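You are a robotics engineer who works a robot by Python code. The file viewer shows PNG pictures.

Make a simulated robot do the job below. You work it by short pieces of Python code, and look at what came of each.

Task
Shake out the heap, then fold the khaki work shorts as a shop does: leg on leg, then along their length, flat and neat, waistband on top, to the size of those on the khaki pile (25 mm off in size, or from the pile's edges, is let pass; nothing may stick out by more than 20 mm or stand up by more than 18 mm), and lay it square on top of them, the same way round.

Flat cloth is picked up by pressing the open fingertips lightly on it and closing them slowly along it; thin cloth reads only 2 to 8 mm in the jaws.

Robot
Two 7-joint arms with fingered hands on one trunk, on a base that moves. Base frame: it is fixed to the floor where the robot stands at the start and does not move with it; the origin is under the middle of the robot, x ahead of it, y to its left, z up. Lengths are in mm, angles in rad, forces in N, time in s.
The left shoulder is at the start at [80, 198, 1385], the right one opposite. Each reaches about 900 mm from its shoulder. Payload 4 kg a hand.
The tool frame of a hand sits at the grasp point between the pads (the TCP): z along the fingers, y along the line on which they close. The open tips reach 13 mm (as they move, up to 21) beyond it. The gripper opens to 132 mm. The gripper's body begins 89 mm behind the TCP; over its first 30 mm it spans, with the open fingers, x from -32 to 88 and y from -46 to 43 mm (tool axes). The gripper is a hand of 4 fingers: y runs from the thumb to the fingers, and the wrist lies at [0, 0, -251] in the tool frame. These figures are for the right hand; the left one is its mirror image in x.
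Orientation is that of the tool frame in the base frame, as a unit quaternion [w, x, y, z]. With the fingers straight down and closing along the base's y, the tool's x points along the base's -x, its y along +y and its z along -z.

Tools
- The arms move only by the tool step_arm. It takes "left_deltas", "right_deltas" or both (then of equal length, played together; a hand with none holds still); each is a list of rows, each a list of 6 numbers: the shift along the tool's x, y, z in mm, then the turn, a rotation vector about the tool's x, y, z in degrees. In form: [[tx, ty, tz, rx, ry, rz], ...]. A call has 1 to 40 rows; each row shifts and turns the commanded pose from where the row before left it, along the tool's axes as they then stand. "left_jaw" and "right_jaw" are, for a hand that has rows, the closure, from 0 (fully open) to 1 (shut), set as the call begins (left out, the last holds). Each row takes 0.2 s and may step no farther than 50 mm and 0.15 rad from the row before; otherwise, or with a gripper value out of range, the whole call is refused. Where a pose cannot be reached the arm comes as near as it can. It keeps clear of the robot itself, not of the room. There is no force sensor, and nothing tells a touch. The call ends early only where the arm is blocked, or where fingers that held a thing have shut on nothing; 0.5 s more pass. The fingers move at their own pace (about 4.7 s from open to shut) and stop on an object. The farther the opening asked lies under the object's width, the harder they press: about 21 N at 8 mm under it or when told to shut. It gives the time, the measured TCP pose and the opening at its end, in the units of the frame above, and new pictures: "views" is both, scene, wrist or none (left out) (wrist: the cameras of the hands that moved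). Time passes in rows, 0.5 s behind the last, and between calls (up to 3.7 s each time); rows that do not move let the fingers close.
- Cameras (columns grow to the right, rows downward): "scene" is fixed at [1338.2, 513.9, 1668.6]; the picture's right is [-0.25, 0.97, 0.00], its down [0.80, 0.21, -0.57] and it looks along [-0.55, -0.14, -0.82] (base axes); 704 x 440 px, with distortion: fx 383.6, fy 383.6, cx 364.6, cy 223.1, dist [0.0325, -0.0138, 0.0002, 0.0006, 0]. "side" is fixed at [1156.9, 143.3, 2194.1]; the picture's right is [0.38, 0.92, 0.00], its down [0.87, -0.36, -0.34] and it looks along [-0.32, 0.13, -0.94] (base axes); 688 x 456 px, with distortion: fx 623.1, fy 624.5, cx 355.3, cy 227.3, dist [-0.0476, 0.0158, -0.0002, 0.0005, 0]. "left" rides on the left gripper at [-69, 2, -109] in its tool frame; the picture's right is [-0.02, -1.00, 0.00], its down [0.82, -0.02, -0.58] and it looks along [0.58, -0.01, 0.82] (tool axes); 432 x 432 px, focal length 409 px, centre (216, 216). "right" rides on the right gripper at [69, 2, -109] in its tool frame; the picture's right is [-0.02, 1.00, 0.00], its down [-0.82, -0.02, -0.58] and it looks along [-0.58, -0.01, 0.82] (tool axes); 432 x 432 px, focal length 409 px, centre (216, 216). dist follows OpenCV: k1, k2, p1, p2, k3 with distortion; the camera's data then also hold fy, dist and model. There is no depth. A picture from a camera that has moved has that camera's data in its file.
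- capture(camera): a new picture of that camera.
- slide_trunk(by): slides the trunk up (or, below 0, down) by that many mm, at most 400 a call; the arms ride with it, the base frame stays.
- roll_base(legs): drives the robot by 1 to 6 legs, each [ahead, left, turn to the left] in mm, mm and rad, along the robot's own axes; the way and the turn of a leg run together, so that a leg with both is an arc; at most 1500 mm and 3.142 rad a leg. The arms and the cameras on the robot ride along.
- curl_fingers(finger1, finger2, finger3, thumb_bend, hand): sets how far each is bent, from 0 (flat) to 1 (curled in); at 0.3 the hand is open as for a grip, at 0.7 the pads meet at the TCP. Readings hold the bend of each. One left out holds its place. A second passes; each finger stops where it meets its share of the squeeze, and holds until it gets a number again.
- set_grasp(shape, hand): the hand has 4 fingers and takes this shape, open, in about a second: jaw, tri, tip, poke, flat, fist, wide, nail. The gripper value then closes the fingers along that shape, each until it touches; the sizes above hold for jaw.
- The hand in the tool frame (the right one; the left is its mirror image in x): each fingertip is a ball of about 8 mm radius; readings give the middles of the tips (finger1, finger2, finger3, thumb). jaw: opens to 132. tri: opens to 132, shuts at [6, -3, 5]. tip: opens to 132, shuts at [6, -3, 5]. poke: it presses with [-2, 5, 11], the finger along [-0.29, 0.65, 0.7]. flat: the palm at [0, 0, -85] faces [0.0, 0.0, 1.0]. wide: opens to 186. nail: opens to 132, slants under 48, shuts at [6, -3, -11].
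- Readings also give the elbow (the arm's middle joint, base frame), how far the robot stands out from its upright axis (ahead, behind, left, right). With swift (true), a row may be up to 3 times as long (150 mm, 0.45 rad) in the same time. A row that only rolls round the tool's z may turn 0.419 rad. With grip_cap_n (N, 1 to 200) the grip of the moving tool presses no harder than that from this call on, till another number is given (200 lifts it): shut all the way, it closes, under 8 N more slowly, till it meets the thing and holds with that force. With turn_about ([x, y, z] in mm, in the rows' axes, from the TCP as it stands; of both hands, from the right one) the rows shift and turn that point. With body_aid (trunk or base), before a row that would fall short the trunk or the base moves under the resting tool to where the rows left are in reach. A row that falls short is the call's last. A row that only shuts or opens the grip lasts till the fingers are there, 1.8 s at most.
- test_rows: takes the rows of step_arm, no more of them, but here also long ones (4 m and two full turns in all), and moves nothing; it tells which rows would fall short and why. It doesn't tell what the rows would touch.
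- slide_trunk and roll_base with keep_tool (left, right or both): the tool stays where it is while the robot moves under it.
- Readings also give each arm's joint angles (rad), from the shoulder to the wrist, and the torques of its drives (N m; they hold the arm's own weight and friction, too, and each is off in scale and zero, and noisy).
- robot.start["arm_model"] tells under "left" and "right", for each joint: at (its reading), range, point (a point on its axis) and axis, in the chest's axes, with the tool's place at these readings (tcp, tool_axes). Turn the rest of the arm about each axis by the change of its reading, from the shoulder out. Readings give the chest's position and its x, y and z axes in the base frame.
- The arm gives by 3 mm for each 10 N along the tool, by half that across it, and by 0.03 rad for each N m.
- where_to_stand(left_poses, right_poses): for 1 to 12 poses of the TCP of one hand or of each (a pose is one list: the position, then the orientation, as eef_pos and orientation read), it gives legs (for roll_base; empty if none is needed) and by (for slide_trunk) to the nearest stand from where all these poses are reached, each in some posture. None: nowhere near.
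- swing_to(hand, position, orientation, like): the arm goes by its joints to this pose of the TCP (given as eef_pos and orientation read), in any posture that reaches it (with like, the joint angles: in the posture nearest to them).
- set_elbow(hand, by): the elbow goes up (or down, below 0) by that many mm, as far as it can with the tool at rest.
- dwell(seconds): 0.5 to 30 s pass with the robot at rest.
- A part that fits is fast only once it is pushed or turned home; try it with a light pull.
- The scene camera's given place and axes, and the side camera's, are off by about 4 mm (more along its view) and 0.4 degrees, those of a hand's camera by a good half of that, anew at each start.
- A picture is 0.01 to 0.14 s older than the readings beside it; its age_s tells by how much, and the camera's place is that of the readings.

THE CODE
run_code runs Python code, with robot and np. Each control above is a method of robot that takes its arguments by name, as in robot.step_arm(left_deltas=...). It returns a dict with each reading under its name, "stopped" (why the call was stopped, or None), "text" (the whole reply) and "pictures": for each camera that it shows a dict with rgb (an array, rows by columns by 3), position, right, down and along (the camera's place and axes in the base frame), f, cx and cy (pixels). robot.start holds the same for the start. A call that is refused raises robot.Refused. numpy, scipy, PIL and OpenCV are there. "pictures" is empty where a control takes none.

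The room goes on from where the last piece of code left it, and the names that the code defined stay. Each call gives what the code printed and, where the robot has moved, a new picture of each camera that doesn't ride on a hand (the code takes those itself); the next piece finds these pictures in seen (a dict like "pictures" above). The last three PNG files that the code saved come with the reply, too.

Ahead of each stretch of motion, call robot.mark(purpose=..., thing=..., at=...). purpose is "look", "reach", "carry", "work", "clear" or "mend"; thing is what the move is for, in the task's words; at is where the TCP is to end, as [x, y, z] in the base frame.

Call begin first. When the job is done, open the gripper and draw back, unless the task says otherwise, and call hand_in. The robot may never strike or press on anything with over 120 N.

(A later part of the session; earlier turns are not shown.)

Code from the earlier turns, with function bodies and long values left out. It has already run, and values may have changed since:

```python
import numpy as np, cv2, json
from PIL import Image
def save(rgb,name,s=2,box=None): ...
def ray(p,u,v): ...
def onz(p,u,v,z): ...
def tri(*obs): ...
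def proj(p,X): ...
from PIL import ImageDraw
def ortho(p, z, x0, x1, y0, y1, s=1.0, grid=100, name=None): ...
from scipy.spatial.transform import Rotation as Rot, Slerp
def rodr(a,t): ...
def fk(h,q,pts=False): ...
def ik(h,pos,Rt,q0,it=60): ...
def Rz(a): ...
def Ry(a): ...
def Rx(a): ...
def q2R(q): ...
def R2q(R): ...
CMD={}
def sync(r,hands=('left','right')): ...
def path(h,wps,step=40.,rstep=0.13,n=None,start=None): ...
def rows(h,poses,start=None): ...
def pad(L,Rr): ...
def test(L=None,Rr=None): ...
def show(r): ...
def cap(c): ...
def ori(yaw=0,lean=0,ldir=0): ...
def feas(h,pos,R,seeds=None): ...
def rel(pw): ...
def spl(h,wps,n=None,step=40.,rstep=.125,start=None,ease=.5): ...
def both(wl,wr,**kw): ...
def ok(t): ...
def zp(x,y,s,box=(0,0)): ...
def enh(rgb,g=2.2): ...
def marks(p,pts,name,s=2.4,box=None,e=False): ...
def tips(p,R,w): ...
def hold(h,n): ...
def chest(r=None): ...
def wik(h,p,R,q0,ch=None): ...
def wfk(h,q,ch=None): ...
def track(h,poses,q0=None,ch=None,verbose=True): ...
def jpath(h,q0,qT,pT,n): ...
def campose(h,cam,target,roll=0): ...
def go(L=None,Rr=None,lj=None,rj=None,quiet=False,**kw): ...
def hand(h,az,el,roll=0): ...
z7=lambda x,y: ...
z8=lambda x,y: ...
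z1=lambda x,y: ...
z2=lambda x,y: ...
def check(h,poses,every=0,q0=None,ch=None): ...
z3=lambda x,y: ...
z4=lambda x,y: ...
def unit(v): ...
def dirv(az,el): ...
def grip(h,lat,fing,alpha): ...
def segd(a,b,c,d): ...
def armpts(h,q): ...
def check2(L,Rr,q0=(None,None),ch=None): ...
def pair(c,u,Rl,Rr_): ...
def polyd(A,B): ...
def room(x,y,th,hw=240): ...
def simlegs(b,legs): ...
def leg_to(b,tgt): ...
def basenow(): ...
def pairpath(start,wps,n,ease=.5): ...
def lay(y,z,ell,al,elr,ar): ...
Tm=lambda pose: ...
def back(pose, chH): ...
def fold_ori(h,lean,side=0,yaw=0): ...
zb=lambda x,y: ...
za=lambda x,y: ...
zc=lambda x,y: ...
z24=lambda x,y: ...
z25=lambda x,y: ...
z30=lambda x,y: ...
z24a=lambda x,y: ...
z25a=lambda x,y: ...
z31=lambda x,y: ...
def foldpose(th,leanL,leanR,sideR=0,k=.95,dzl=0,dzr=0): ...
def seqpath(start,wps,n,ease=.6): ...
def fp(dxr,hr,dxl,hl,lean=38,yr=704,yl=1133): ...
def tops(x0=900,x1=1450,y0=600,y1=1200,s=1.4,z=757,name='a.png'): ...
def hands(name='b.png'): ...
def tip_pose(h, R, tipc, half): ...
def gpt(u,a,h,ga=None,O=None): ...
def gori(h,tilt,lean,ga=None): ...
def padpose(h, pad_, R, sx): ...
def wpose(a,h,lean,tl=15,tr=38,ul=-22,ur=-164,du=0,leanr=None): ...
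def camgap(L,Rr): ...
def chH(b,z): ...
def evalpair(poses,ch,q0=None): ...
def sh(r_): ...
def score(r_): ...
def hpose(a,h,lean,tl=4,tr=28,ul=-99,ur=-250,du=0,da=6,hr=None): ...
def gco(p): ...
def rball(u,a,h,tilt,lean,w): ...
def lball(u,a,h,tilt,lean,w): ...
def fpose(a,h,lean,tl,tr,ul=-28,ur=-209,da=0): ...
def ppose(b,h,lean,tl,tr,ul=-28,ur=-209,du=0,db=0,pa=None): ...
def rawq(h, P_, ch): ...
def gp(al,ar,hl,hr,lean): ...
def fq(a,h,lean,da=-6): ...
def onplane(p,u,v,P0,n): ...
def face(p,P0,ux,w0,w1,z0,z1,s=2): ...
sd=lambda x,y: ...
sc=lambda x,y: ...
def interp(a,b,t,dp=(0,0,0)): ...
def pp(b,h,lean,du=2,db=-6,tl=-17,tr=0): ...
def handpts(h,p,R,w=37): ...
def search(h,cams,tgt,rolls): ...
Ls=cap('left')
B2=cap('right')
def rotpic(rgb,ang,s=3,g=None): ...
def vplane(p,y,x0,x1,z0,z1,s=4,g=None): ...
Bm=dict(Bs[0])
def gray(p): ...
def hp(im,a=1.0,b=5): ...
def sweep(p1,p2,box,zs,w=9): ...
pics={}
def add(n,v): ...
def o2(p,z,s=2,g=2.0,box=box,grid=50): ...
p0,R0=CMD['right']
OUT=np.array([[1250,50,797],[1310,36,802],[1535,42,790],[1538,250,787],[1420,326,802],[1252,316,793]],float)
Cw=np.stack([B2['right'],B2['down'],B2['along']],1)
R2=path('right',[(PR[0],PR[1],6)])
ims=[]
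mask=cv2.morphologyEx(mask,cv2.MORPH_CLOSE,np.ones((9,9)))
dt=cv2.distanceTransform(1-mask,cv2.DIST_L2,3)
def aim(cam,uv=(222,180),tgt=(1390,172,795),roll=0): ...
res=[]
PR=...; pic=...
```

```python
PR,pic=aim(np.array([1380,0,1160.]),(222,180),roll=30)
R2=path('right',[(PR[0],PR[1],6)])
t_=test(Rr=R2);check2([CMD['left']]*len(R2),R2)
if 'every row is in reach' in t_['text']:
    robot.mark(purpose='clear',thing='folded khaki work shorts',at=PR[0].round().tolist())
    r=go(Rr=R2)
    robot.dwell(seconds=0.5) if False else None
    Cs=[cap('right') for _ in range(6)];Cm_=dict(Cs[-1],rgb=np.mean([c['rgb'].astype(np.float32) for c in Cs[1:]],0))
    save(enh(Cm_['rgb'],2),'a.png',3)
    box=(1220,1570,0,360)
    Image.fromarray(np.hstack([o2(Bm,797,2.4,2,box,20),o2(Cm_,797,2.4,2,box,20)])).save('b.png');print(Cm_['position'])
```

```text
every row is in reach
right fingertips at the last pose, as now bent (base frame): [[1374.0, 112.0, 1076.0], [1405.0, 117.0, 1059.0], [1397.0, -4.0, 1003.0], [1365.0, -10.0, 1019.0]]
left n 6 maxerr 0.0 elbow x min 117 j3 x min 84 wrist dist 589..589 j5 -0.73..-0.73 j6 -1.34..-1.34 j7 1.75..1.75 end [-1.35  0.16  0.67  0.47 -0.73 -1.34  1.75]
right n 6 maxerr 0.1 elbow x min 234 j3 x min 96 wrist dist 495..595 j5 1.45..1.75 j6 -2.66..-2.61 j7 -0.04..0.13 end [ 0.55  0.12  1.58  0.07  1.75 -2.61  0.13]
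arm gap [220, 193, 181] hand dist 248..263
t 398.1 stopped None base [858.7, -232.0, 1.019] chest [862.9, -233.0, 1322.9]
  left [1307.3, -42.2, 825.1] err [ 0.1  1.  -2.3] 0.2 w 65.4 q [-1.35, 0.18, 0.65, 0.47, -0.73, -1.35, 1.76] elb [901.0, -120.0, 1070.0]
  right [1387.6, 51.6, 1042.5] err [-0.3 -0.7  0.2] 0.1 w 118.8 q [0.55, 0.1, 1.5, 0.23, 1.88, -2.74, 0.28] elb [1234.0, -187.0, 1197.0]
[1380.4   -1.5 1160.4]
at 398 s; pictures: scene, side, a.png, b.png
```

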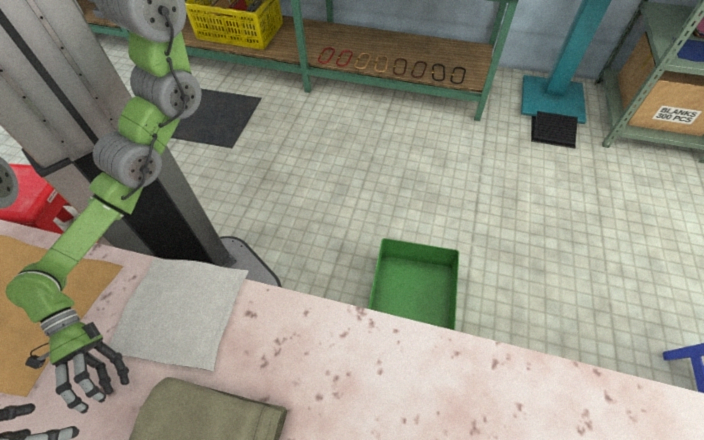

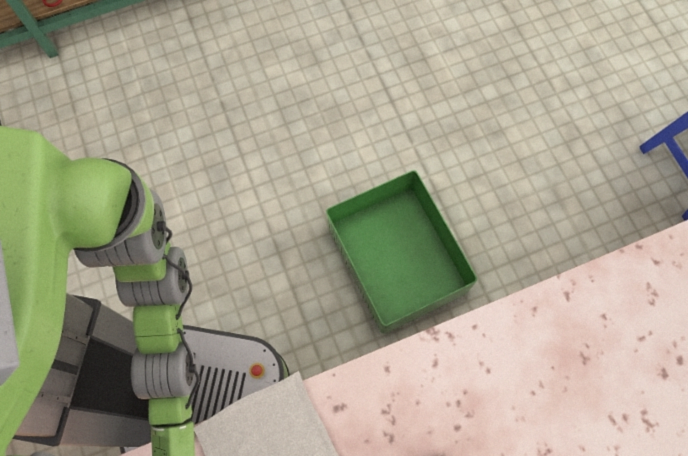

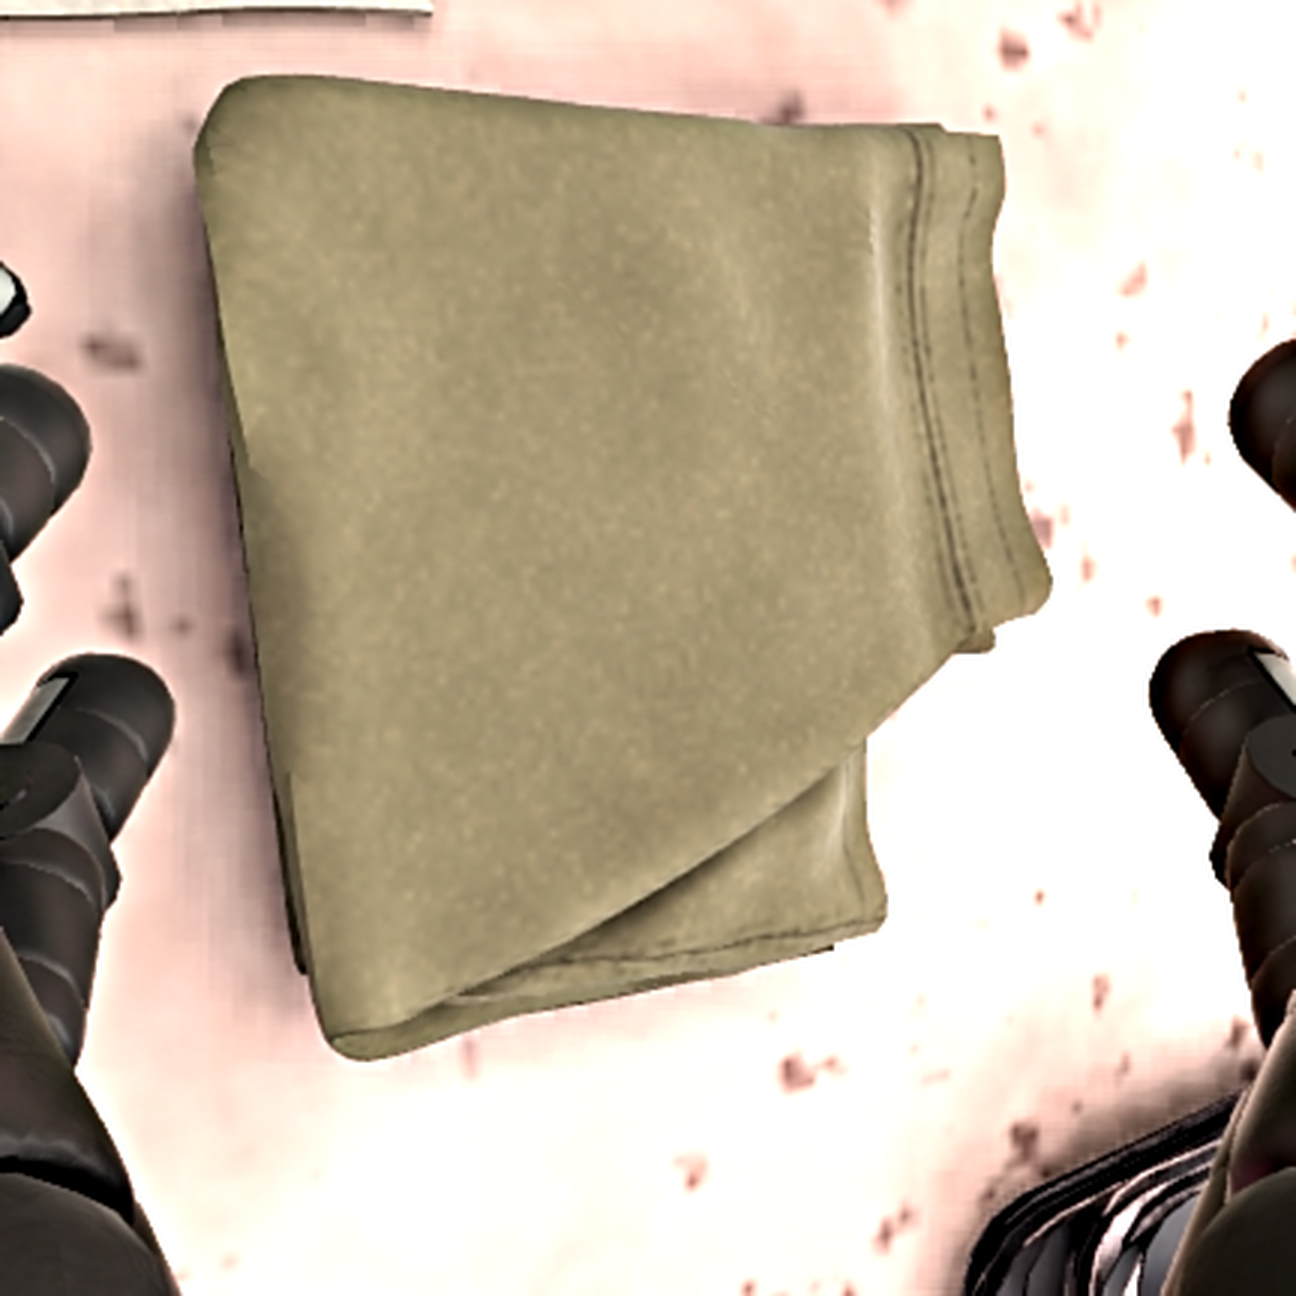

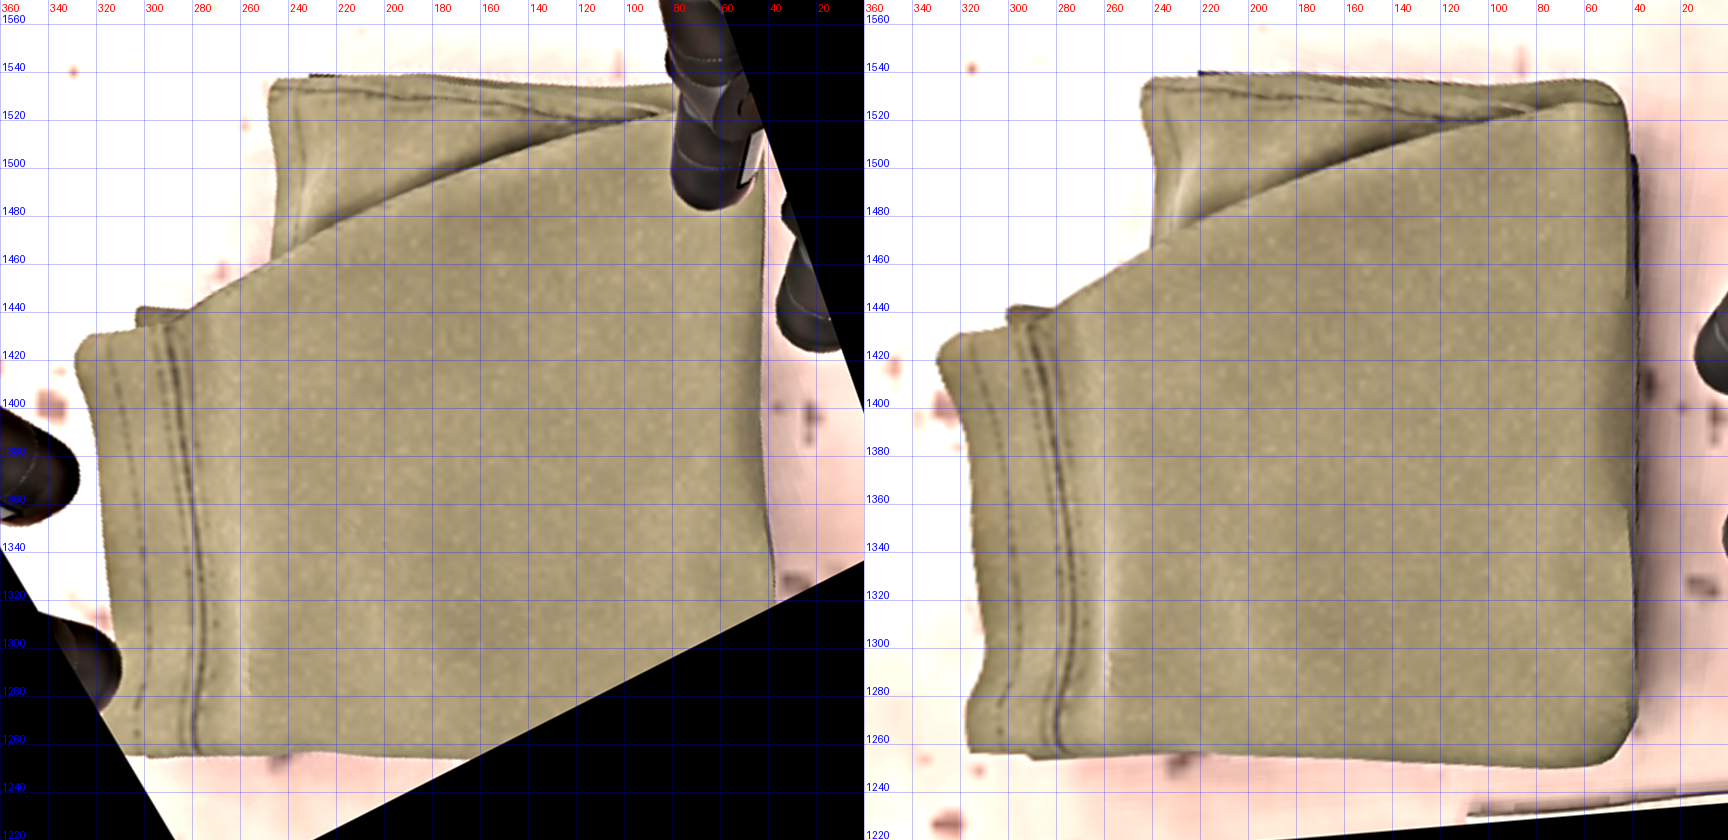

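```python
box=(1220,1570,0,360)
a=o2(Bm,750.5,2.4,2,(1220,1600,-40,400),20);b=o2(Cm_,750.5,2.4,2,(1220,1600,-40,400),20)
# table-spot offsets between the two views
def off(p1,p2,x,y,z,r=14):
    bx=(x-r,x+r,y-r,y+r);bx2=(x-r-8,x+r+8,y-r-8,y+r+8)
    a=ortho(gray(p1),z,*bx,s=4,grid=0);b=ortho(gray(p2),z,*bx2,s=4,grid=0)
    m=cv2.matchTemplate(b,a,cv2.TM_CCOEFF_NORMED);i,j=np.unravel_index(m.argmax(),m.shape)
    return (-(i-32)/4,-(j-32)/4,round(float(m.max()),2))
for x,y in ((1562,358),(1398,8),(1320,9),(1402,370),(1582,271),(1562,100)):
    print(x,y,off(Bm,Cm_,x,y,750.5))
Zm,Cc=sweep(Bm,Cm_,box,np.arange(765,825,.5),w=6)
ys=list(range(45,330,15))
for x in range(1530,1250,-15):
    print(x,' '.join(('%3d'%Zm[int(box[1]-x),int(box[3]-y)] if Cc[int(box[1]-x),int(box[3]-y)]>.5 else '  .') for y in ys[::-1]))
print('    ',' '.join('%3d'%y for y in ys[::-1]))
Image.fromarray(np.hstack([o2(Bm,797,8,2.5,(1370,1470,250,345),10),o2(Cm_,797,8,2.5,(1370,1470,250,345),10)])).save('a.png')
```

```text
1562 358 (np.float64(0.0), np.float64(-3.0), 0.99)
1398 8 (np.float64(-4.25), np.float64(-2.0), 0.78)
1320 9 (np.float64(6.5), np.float64(7.75), 0.29)
1402 370 (np.float64(8.0), np.float64(-8.0), -0.16)
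1582 271 (np.float64(-0.25), np.float64(-2.0), 0.79)
1562 100 (np.float64(0.25), np.float64(-1.75), 0.98)
1530   .   .   .   . 784 788 793 795 795 794 795 793 793 789 791 790   .   .   .
1515   .   .   . 773 778 783 788 792 794 798 800 799 799 798 803 802   .   . 824
1500   .   . 765 772 777 782 789 795 803 809 810 808 807 803 801   .   .   . 824
1485   . 765 765 774 776 783 794 805 809 809 809 803 801 800 798   .   .   . 820
1470 765 772 791 787 806   . 795 805 807 805 802 798 796 794 794 795 797 766 774
1455 786 785 797 824 802   .   . 805 802 801 797 795 793 793 792 793 795 772 770
1440 800 790 795 798 800 801 802 800 800 797 795 793 792 792 792 793 795 793 772
1425 799 796 794 794 797 798 798 797 797 795 794 793 792 793 792 793 794 795 771
1410 794 792 791 790 793 794 795 795 794 793 793 793 792 792 792 793 795 795 765
1395 788 788 788 789 792 792 793 793 793 793 793 792 792 792 793 794 796 796 766
1380 786 786 786 788 792 793 792 792 792 793 793 792 792 792 792 794 796 796 769
1365 787 785 785 788 792 794 793 793 792 793 794 792 792 792 792 793 796 797 774
1350 789 786 786 786 793 794 794 794 794 794 794 792 792 792 793 794 798 799 779
1335 790 787 786 787 794 795 795 796 797 797 795 793 792 792 793 795 798 800 792
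1320 790 787 787 788 795 796 796 797 799 799 798 795 793 793 794 795 799   .   .
1305   . 787 790 790 798 798 796 797 800 801 799 797 795 794   .   .   .   .   .
1290   . 787 793 795 800 798 797 798 799 801 800 799 797   .   .   .   .   .   .
1275   .   . 799 798 801 802 798 799 800 802   .   .   .   .   .   .   .   .   .
1260   . 790 799 793 798 803 824 794 800 801   .   .   .   .   .   .   .   .   .
     315 300 285 270 255 240 225 210 195 180 165 150 135 120 105  90  75  60  45
at 398 s; pictures: a.png
```

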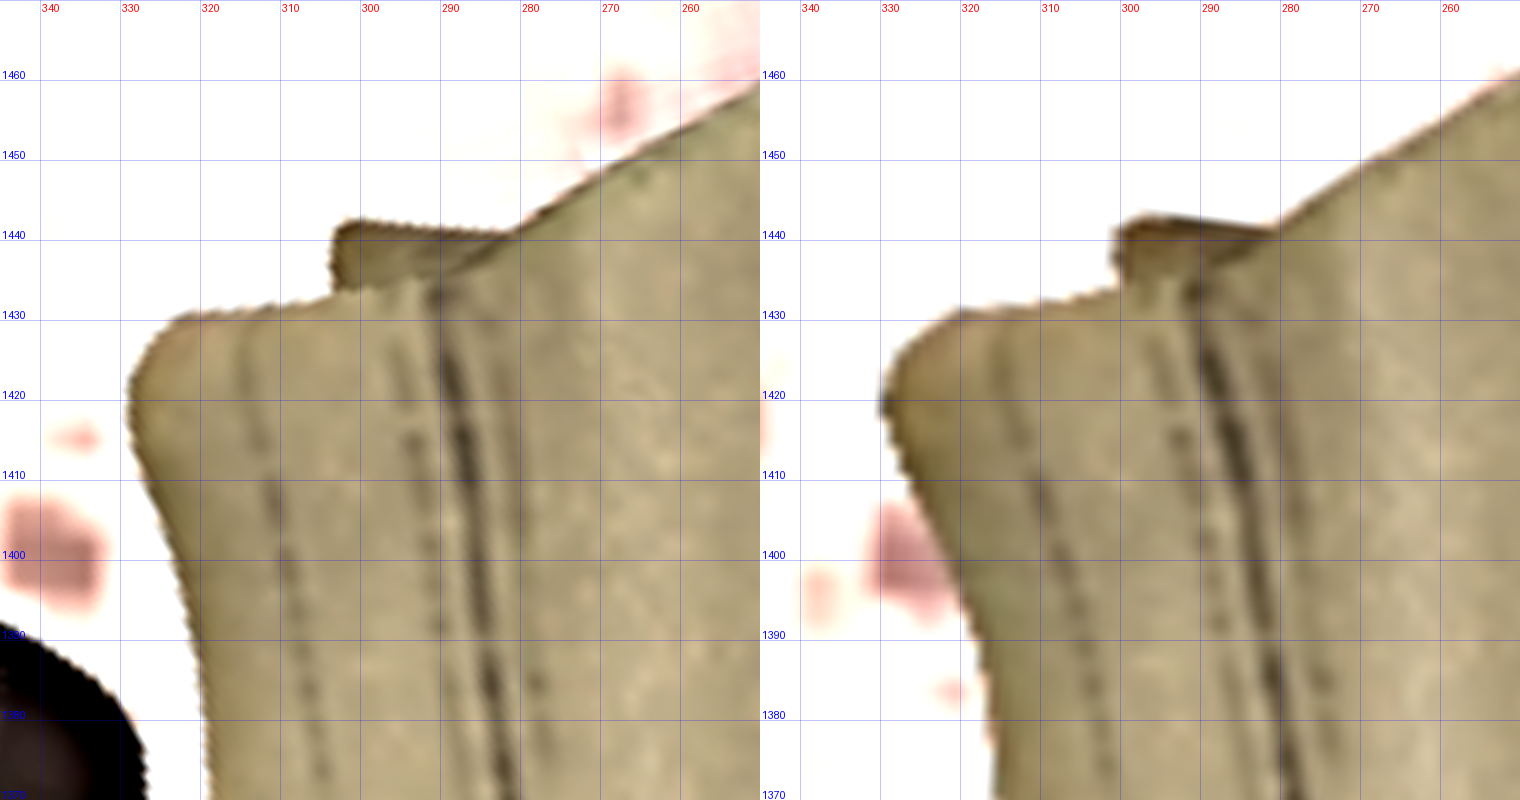

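```python
Lss=[cap('left') for _ in range(6)];Lm=dict(Lss[-1],rgb=np.mean([c['rgb'].astype(np.float32) for c in Lss],0))
Zf,Cf=sweep(Bm,Cm_,(1440,1550,30,270),np.arange(775,825,.5),w=3)
ys=list(range(50,260,10))[::-1]
for x in range(1535,1445,-5):
    print(x,' '.join(('%3d'%Zf[int(1550-x),int(270-y)] if Cf[int(1550-x),int(270-y)]>.6 else '  .') for y in ys))
print('    ',' '.join('%3d'%y for y in ys))
# edge curve from Cm ortho at z=806, then the left view on that curved curtain
e=o2(Cm_,806,6,2,(1430,1550,30,290),10);Image.fromarray(e).save('a.png')
a=vplane(Lm,180,1380,1560,770,840,8,1.6);a.save('b.png')
```

```text
1535 784 790 817 819 824 793 795 818 824 823 823 824 816 824 784 791 790   . 784 815   .
1530 784 790 794 823 797 795 797 795 795 793 793 794 823 824 789 800 790 775 792   .   .
1525 782 788 790 821 824 797 795 797 795 795 796 794 792 791 794 796 790 779   .   .   .
1520 779 787 789 823 824 823 795 797 795 797 799 797 795 796 798 801 795   .   .   . 778
1515 777 783 785 789 793 793 794 797 797 800 804 796 801 803 808 806 805   .   .   . 824
1510 776 783 785 791 792 793 794 800 804 807 809 805 807 808 811 803 815   .   .   . 824
1505 776 783 785 793 793 794 800 806 810 809 807 807 807 805 819 803 824   .   .   .   .
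1500 777 785 786 793 794 797 806 811 810 810 807 807 812 802 824 802   .   .   .   .   .
1495 778 784 789 796   . 803 809 810 809 810 808 813 822 824 801 801   . 823   .   .   .
1490 778 783 792 801   . 803 808 810 809 810 817 822 802 800 799 799   .   .   .   . 819
1485 777 783 794 802 804 807 810 810 807 818 801 803 801 799 798 798   .   . 775   . 775
1480 811 824 792 802 808 810 810 812 807 803 801 799 800 797 797 797 795   .   . 795   .
1475 811 824 792 802 808 809 809 822 805 803 800 797 797 796 796 795 795 796   . 804   .
1470 809   . 783 801 807 808 806 805 804 799 798 796 792 794 794 794 795 798 797 800 775
1465 808   .   . 803 806 805 805 804 803 799 797 796 793 794 793 793 795 797 797 798   .
1460 805   .   . 803 805 804 804 803 797 797 796 795 792 794 793 792 793 794 796 797   .
1455 804 808 800 804 805 801 801 801 797 795 796 793 792 794 793 792 792 793 796 796 775
1450 804 801 803 802 803 800 801 801 798 794 795 793 792 792 792 793 793 793 795 796   .
     250 240 230 220 210 200 190 180 170 160 150 140 130 120 110 100  90  80  70  60  50
at 398 s; pictures: a.png, b.png
```

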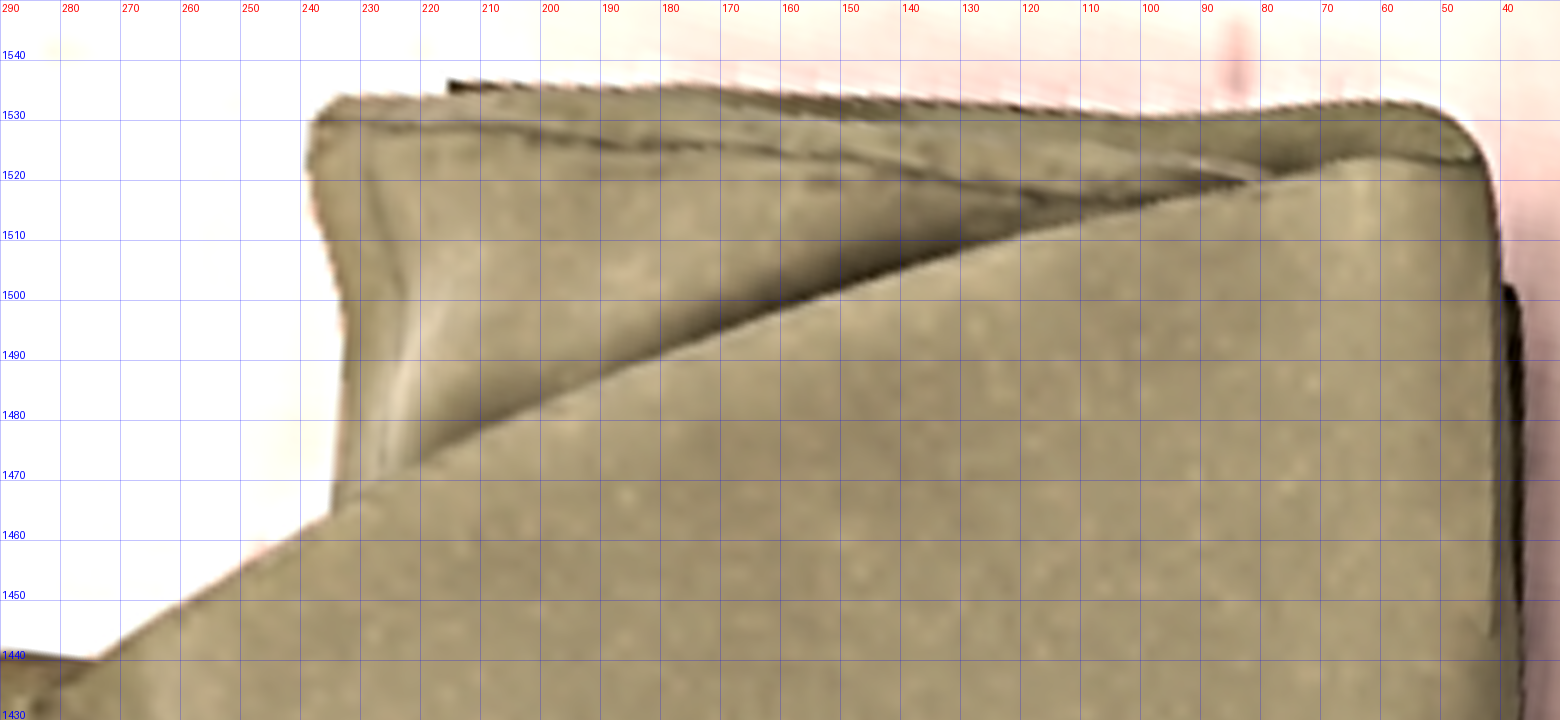

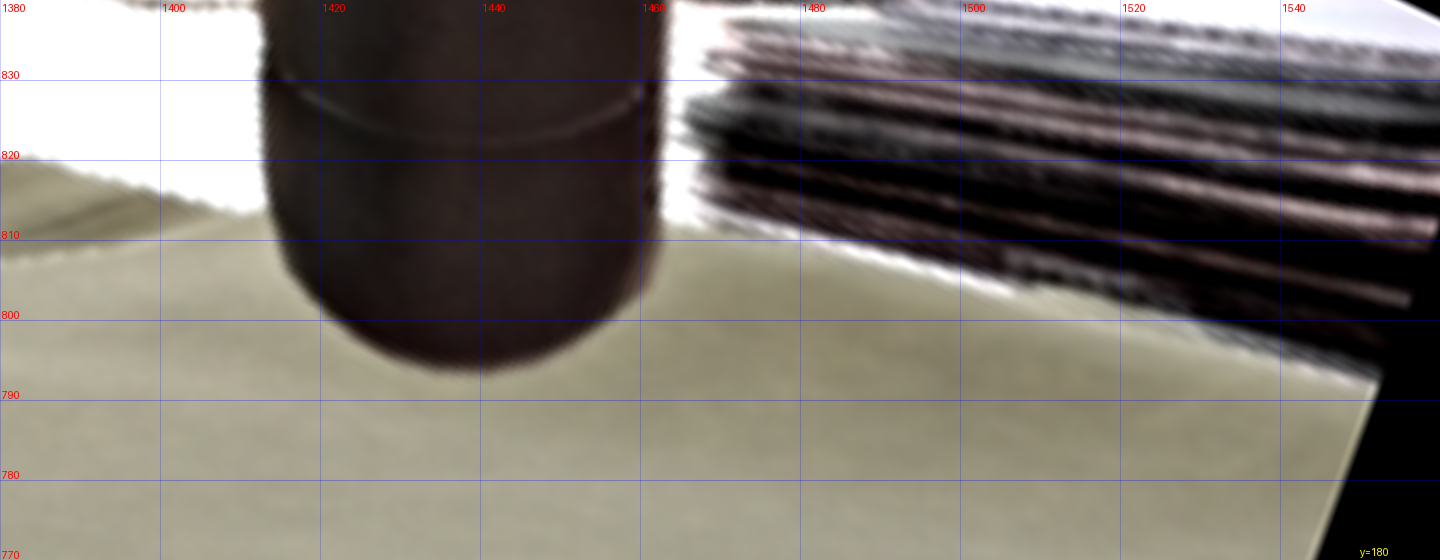

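```python
print([(n,np.round(p['position']).tolist()) for n,p in pics.items() if n[0] in 'ABSD' and not n.startswith('Bs')])
ims=[np.array(Image.fromarray(enh(pics[n]['rgb'],2)).crop((250,190,704,440)).resize((908,500),Image.LANCZOS)) for n in ('S8','S9','S10','S_')]
Image.fromarray(np.vstack([np.hstack(ims[:2]),np.hstack(ims[2:])])).save('c.png')
```

```text
[('S', [1338.0, 514.0, 1669.0]), ('D', [1157.0, 143.0, 2194.0]), ('A1', [545.0, 300.0, 1417.0]), ('A2', [536.0, 1340.0, 1417.0]), ('B2', [1386.0, 124.0, 1125.0]), ('A3', [1136.0, 1163.0, 1356.0]), ('B3', [1004.0, 508.0, 1083.0]), ('D3', [1157.0, 143.0, 2194.0]), ('B4', [1065.0, 349.0, 954.0]), ('B5', [1075.0, 352.0, 887.0]), ('B6', [1217.0, 787.0, 1508.0]), ('A6', [1211.0, 1215.0, 1345.0]), ('A7', [1211.0, 1215.0, 1345.0]), ('D7', [1157.0, 143.0, 2194.0]), ('A8', [1310.0, 1144.0, 1355.0]), ('A9', [1311.0, 1144.0, 1354.0]), ('A10', [1372.0, 957.0, 1340.0]), ('A11', [1361.0, 964.0, 1339.0]), ('A12', [1374.0, 1006.0, 1525.0]), ('B12', [1256.0, 782.0, 1486.0]), ('A13', [1374.0, 1007.0, 1524.0]), ('B13', [1118.0, 668.0, 1293.0]), ('A14', [1289.0, 987.0, 1484.0]), ('B14', [1118.0, 668.0, 1293.0]), ('B14b', [1118.0, 668.0, 1293.0]), ('B15', [1118.0, 668.0, 1293.0]), ('A15', [1328.0, 948.0, 1524.0]), ('B16', [1118.0, 668.0, 1292.0]), ('B17', [1132.0, 704.0, 1272.0]), ('B18', [1269.0, 861.0, 1244.0]), ('B19', [1314.0, 911.0, 1206.0]), ('B20', [939.0, 792.0, 1004.0]), ('A', [1339.0, 34.0, 1029.0]), ('B', [1385.0, 124.0, 1126.0]), ('D8', [1157.0, 143.0, 2194.0]), ('S8', [1338.0, 514.0, 1669.0]), ('A20', [1176.0, 976.0, 1427.0]), ('D9', [1157.0, 143.0, 2194.0]), ('S9', [1338.0, 514.0, 1669.0]), ('B21', [910.0, 770.0, 880.0]), ('A21', [1174.0, 973.0, 1428.0]), ('B22', [938.0, 784.0, 879.0]), ('B23', [902.0, 786.0, 869.0]), ('A22',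 [1175.0, 972.0, 1428.0]), ('B24', [952.0, 797.0, 992.0]), ('B25', [973.0, 617.0, 921.0]), ('B26', [964.0, 677.0, 907.0]), ('B27', [961.0, 680.0, 905.0]), ('B28', [947.0, 658.0, 905.0]), ('B29', [972.0, 639.0, 956.0]), ('A23', [1174.0, 972.0, 1349.0]), ('A24', [1393.0, 1068.0, 1095.0]), ('B30', [1431.0, 811.0, 1095.0]), ('A25', [1430.0, 1069.0, 875.0]), ('B31', [1484.0, 828.0, 860.0]), ('A26', [1421.0, 1067.0, 875.0]), ('B32', [1476.0, 824.0, 858.0]), ('A27', [1235.0, 1065.0, 1007.0]), ('B33', [1246.0, 755.0, 1094.0]), ('D10', [1157.0, 143.0, 2194.0]), ('S10', [1338.0, 514.0, 1669.0]), ('A28', [1014.0, 1063.0, 882.0]), ('B34', [907.0, 756.0, 906.0]), ('D_', [1157.0, 143.0, 2194.0]), ('S_', [1338.0, 514.0, 1669.0]), ('Bm', [1386.0, 124.0, 1125.0])]
at 398 s; pictures: c.png
```

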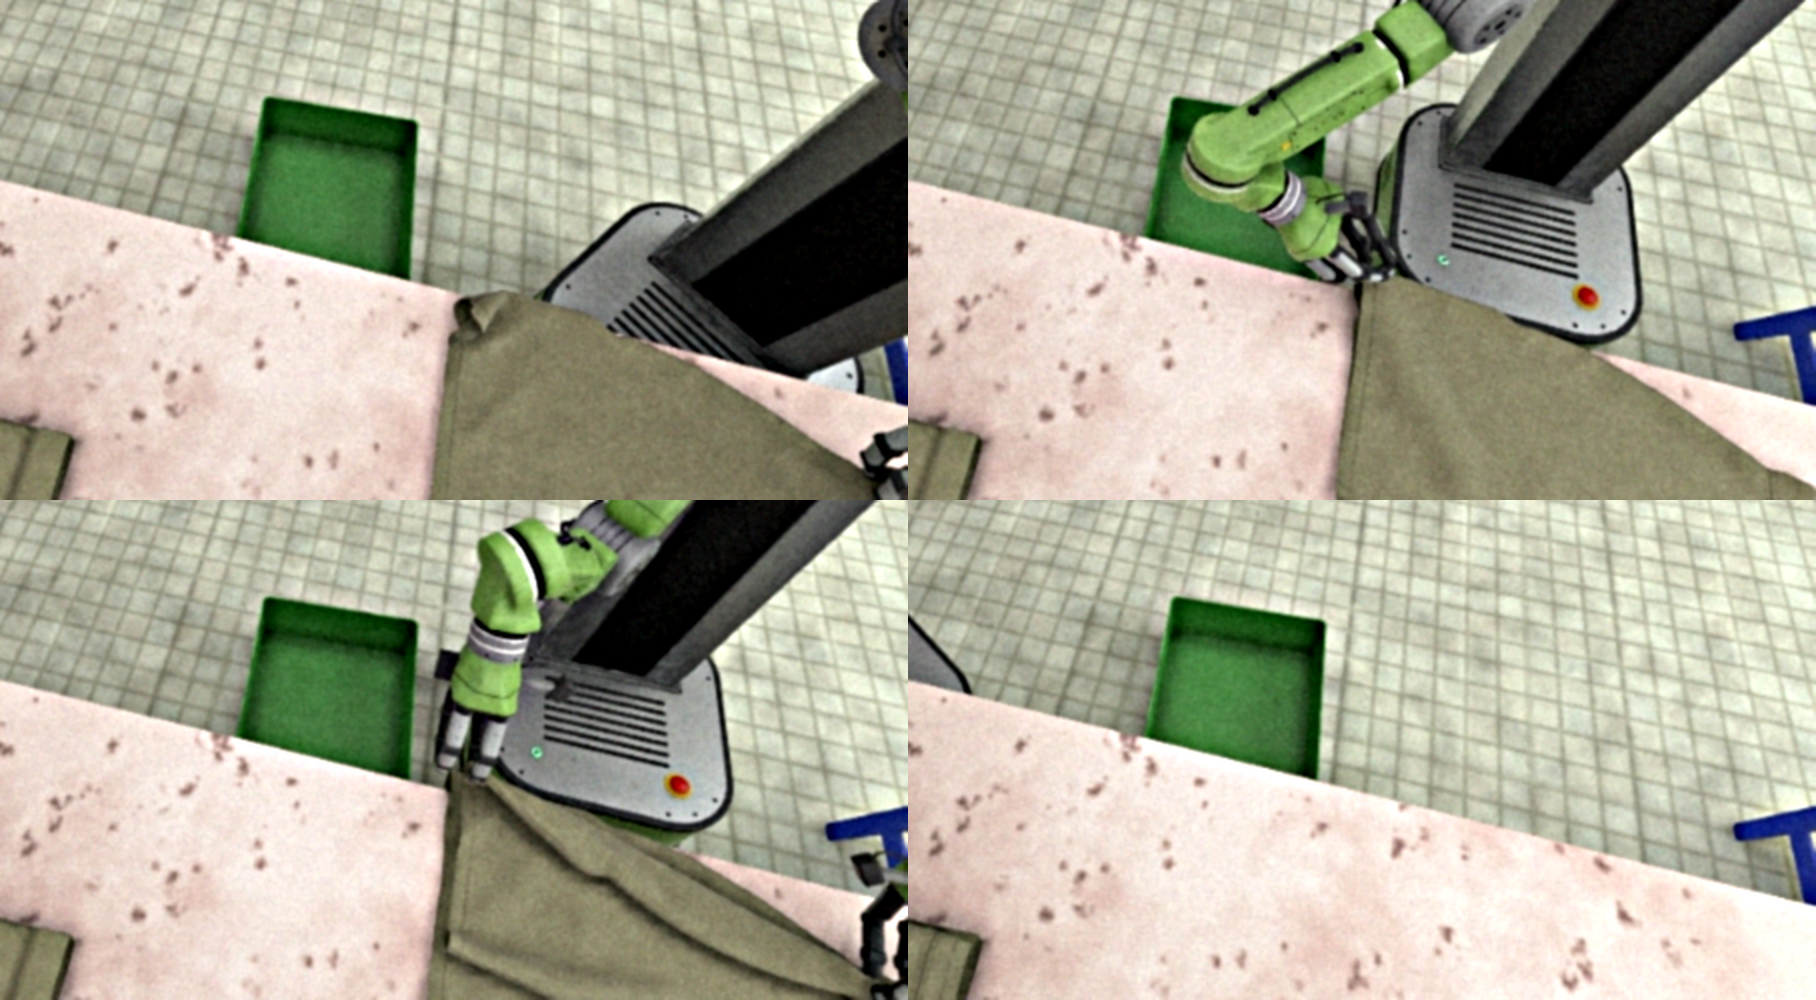

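```python
def patpose(mid,hd=21,th=24,tz=5):
    d=np.array([np.cos(np.radians(hd)),np.sin(np.radians(hd)),0]);k=np.array([0,0,1.]);s,c=np.sin(np.radians(th)),np.cos(np.radians(th))
    z=s*d-c*k;x=-c*d-s*k;R=np.stack([x,np.cross(z,x),z],1)
    return np.array(mid,float)-18*x-tz*z,R
MID=np.array([1481,178,800.])
for th in (18,24,30):
    H=patpose(MID+[0,0,38],th=th);Dn=patpose(MID,th=th)
    W=path('right',[(H[0],H[1],9),(Dn[0],Dn[1],3)])
    print(th,Dn[0].round());check2([CMD['left']]*len(W),W)
```

```text
18 [1496.  184.  810.]
left n 12 maxerr 0.0 elbow x min 117 j3 x min 84 wrist dist 589..589 j5 -0.73..-0.73 j6 -1.35..-1.35 j7 1.75..1.75 end [-1.35  0.16  0.66  0.48 -0.73 -1.35  1.75]
right n 12 maxerr 0.4 elbow x min 248 j3 x min 98 wrist dist 503..614 j5 0.27..1.72 j6 -2.66..-1.49 j7 -0.59..0.20 end [ 0.14  0.64  0.18  0.7   0.27 -1.49 -0.59]
arm gap [180, 177, 172, 172, 183, 185] hand dist 235..295
24 [1494.  183.  812.]
left n 12 maxerr 0.0 elbow x min 117 j3 x min 84 wrist dist 589..589 j5 -0.73..-0.73 j6 -1.35..-1.35 j7 1.75..1.75 end [-1.35  0.16  0.66  0.48 -0.73 -1.35  1.75]
right n 12 maxerr 0.3 elbow x min 246 j3 x min 96 wrist dist 500..598 j5 0.18..1.71 j6 -2.66..-1.43 j7 -0.58..0.20 end [ 0.11  0.51  0.25  0.81  0.18 -1.43 -0.58]
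arm gap [180, 174, 163, 157, 159, 160] hand dist 235..294
30 [1493.  183.  813.]
left n 12 maxerr 0.0 elbow x min 117 j3 x min 84 wrist dist 589..589 j5 -0.73..-0.73 j6 -1.35..-1.35 j7 1.75..1.75 end [-1.35  0.16  0.66  0.48 -0.73 -1.35  1.75]
right n 12 maxerr 0.3 elbow x min 244 j3 x min 94 wrist dist 497..585 j5 0.08..1.71 j6 -2.65..-1.36 j7 -0.56..0.20 end [ 0.09  0.41  0.29  0.89  0.08 -1.36 -0.56]
arm gap [180, 170, 154, 141, 138, 137] hand dist 235..293
at 398 s; pictures: none, as the robot has not moved
```

```python
H=patpose(MID+[0,0,36],th=22)
W=spl('right',[(H[0]+[-12,-16,50],None if False else Rot.from_matrix(H[1]).as_matrix()),(H[0],H[1])])
t_=test(Rr=W);check2([CMD['left']]*len(W),W)
if 'every row is in reach' in t_['text']:
    robot.mark(purpose='reach',thing='lifted side seam of the khaki work shorts',at=H[0].round().tolist())
    r=go(Rr=W,rj=.66)
    def tipsw(r,h='right'):
        q=r[h+'_orientation'];R=Rot.from_quat([q[1],q[2],q[3],q[0]]).as_matrix()
        return (np.array(r[h+'_eef_pos'])+np.array(r[h+'_fingertips'])@R.T).round(1)
    print(r['right_fingertips'],tipsw(r))
    Hr=cap('right');Hl=cap('left')
    save(enh(Hr['rgb'],2),'a.png',2.5);vplane(Hl,180,1380,1560,770,870,7,1.6).save('b.png')
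```

```text
every row is in reach
right fingertips at the last pose, as now bent (base frame): [[1456.0, 241.0, 837.0], [1488.0, 252.0, 849.0], [1536.0, 127.0, 850.0], [1505.0, 115.0, 837.0]]
left n 11 maxerr 0.0 elbow x min 117 j3 x min 84 wrist dist 589..589 j5 -0.73..-0.73 j6 -1.35..-1.35 j7 1.75..1.75 end [-1.35  0.16  0.66  0.48 -0.73 -1.35  1.75]
right n 11 maxerr 0.0 elbow x min 245 j3 x min 98 wrist dist 497..588 j5 0.28..1.78 j6 -2.70..-1.60 j7 -0.55..0.25 end [ 0.12  0.52  0.3   0.86  0.28 -1.6  -0.55]
arm gap [180, 179, 175, 163, 153, 167] hand dist 254..294
t 400.8 stopped None base [858.7, -232.0, 1.019] chest [863.1, -232.1, 1321.6]
  left [1307.2, -42.1, 825.6] err [ 0.   1.1 -1.8] 0.2 w 65.4 q [-1.35, 0.17, 0.66, 0.47, -0.73, -1.35, 1.76] elb [900.0, -120.0, 1069.0]
  right [1494.3, 182.8, 847.9] err [-0.5 -0.5  0.5] 0.3 w 45.8 q [0.12, 0.46, 0.43, 0.77, 0.27, -1.58, -0.56] elb [1212.0, -92.0, 1093.0]
[[17.4, 30.9, 6.0], [-18.3, 29.8, 4.2], [-17.9, -30.1, 4.4], [18.2, -30.5, 5.6]] [[1470.1  206.6  835.8]
 [1500.8  217.3  850.8]
 [1522.2  161.4  850.5]
 [1491.6  149.   835.9]]
at 401 s; pictures: scene, side, a.png, b.png
```

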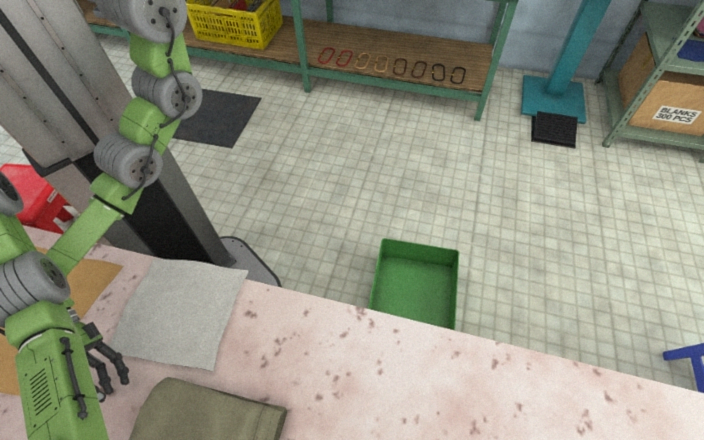

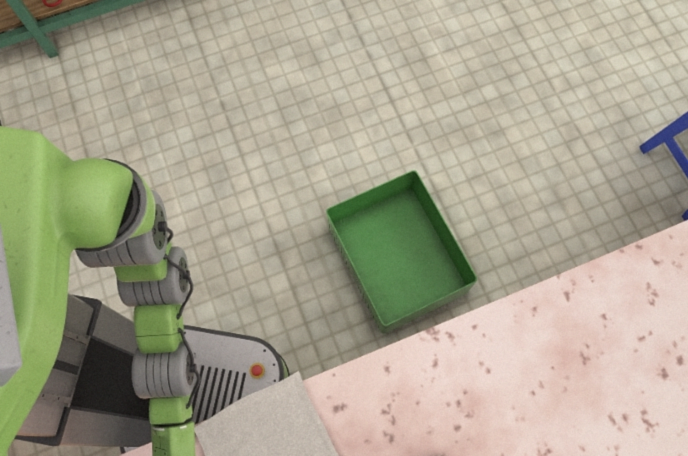

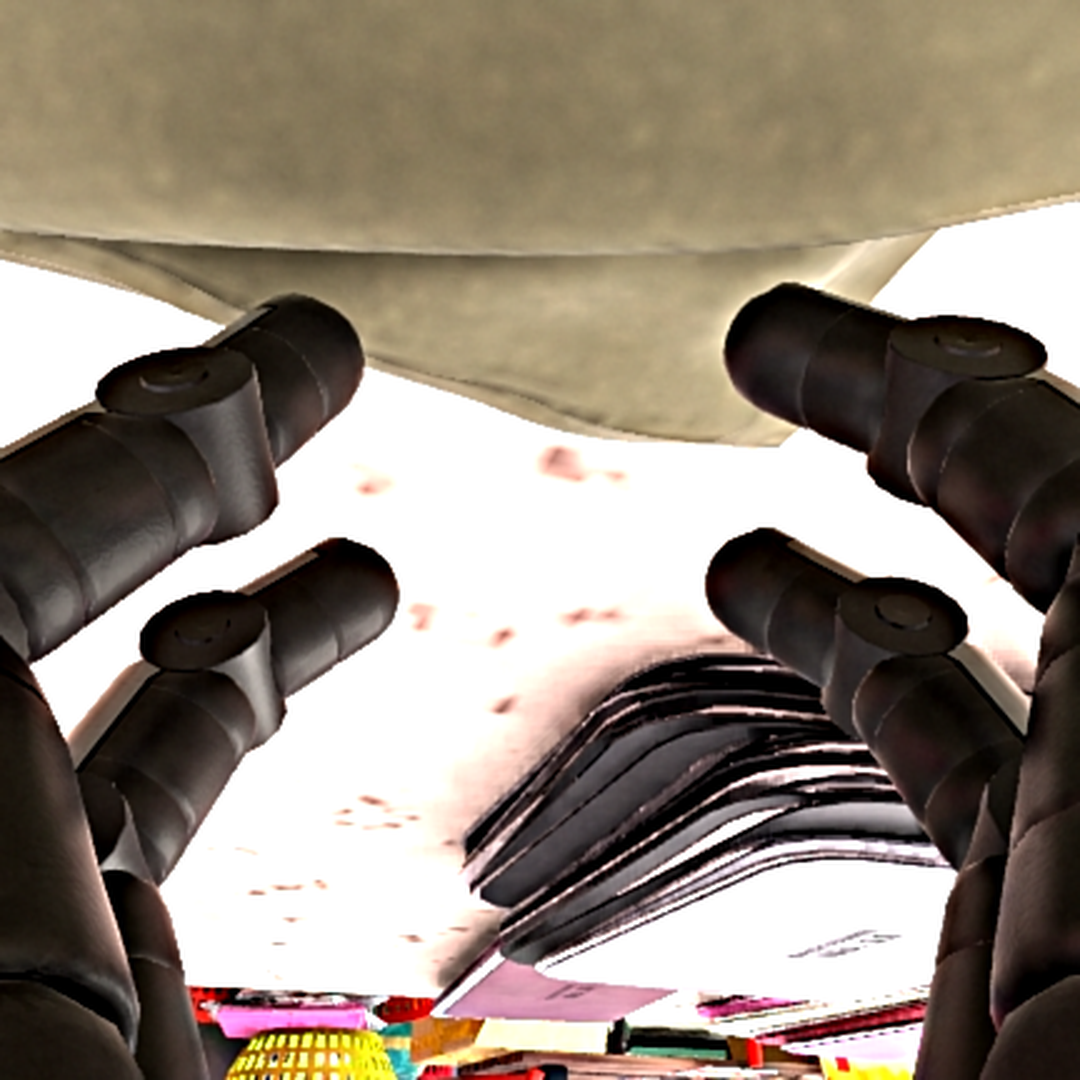

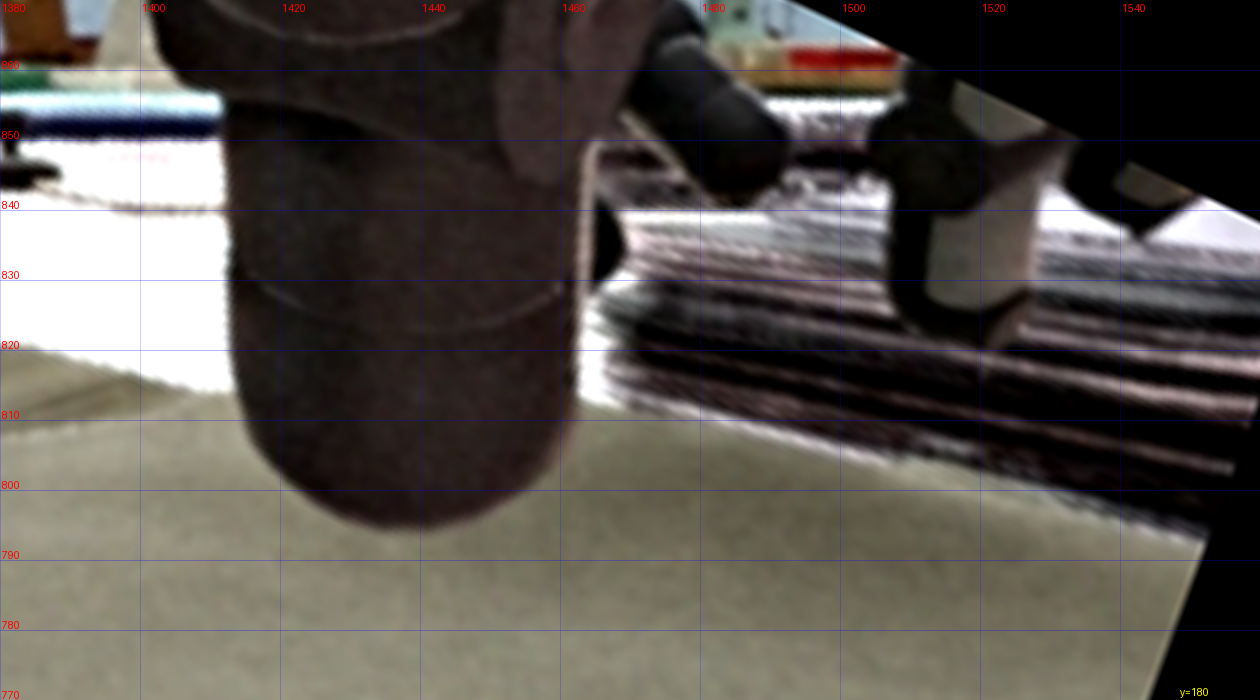

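```python
Dn=patpose(MID+[0,0,0.5],th=22)
W=path('right',[(Dn[0]+[0,0,18],Dn[1],1),(Dn[0]+[0,0,4],Dn[1],2),(Dn[0],Dn[1],2)])
robot.mark(purpose='work',thing='press the side seam of the khaki work shorts flat',at=Dn[0].round().tolist())
r=go(Rr=W)
print(r['right_fingertips'],tipsw(r),r['right_joint torques'])
Pr=cap('right');Pl=cap('left')
save(enh(Pr['rgb'],2),'a.png',2.5)
a=vplane(Hl,180,1240,1560,770,850,5,1.6);b=vplane(Pl,180,1240,1560,770,850,5,1.6)
Image.fromarray(np.vstack([np.array(a),np.array(b)])).save('b.png')
```

```text
t 402.2 stopped None base [858.7, -232.0, 1.019] chest [862.6, -232.6, 1321.6]
  left [1307.0, -42.4, 825.8] err [-0.2  0.8 -1.6] 0.2 w 65.4 q [-1.35, 0.17, 0.66, 0.47, -0.73, -1.35, 1.76] elb [900.0, -120.0, 1069.0]
  right [1494.0, 182.6, 812.1] err [-0.8 -0.7  0.2] 0.2 w 45.8 q [0.12, 0.5, 0.34, 0.71, 0.22, -1.44, -0.59] elb [1214.0, -90.0, 1090.0]
[[17.4, 30.9, 6.0], [-18.3, 29.8, 4.2], [-17.9, -30.1, 4.4], [18.2, -30.5, 5.6]] [[1469.9  206.4  800.1]
 [1500.5  217.1  815.1]
 [1521.9  161.1  814.6]
 [1491.2  148.8  800. ]] [0.49, 16.97, 12.59, 6.38, 0.04, 0.32, 0.04]
at 403 s; pictures: scene, side, a.png, b.png
```

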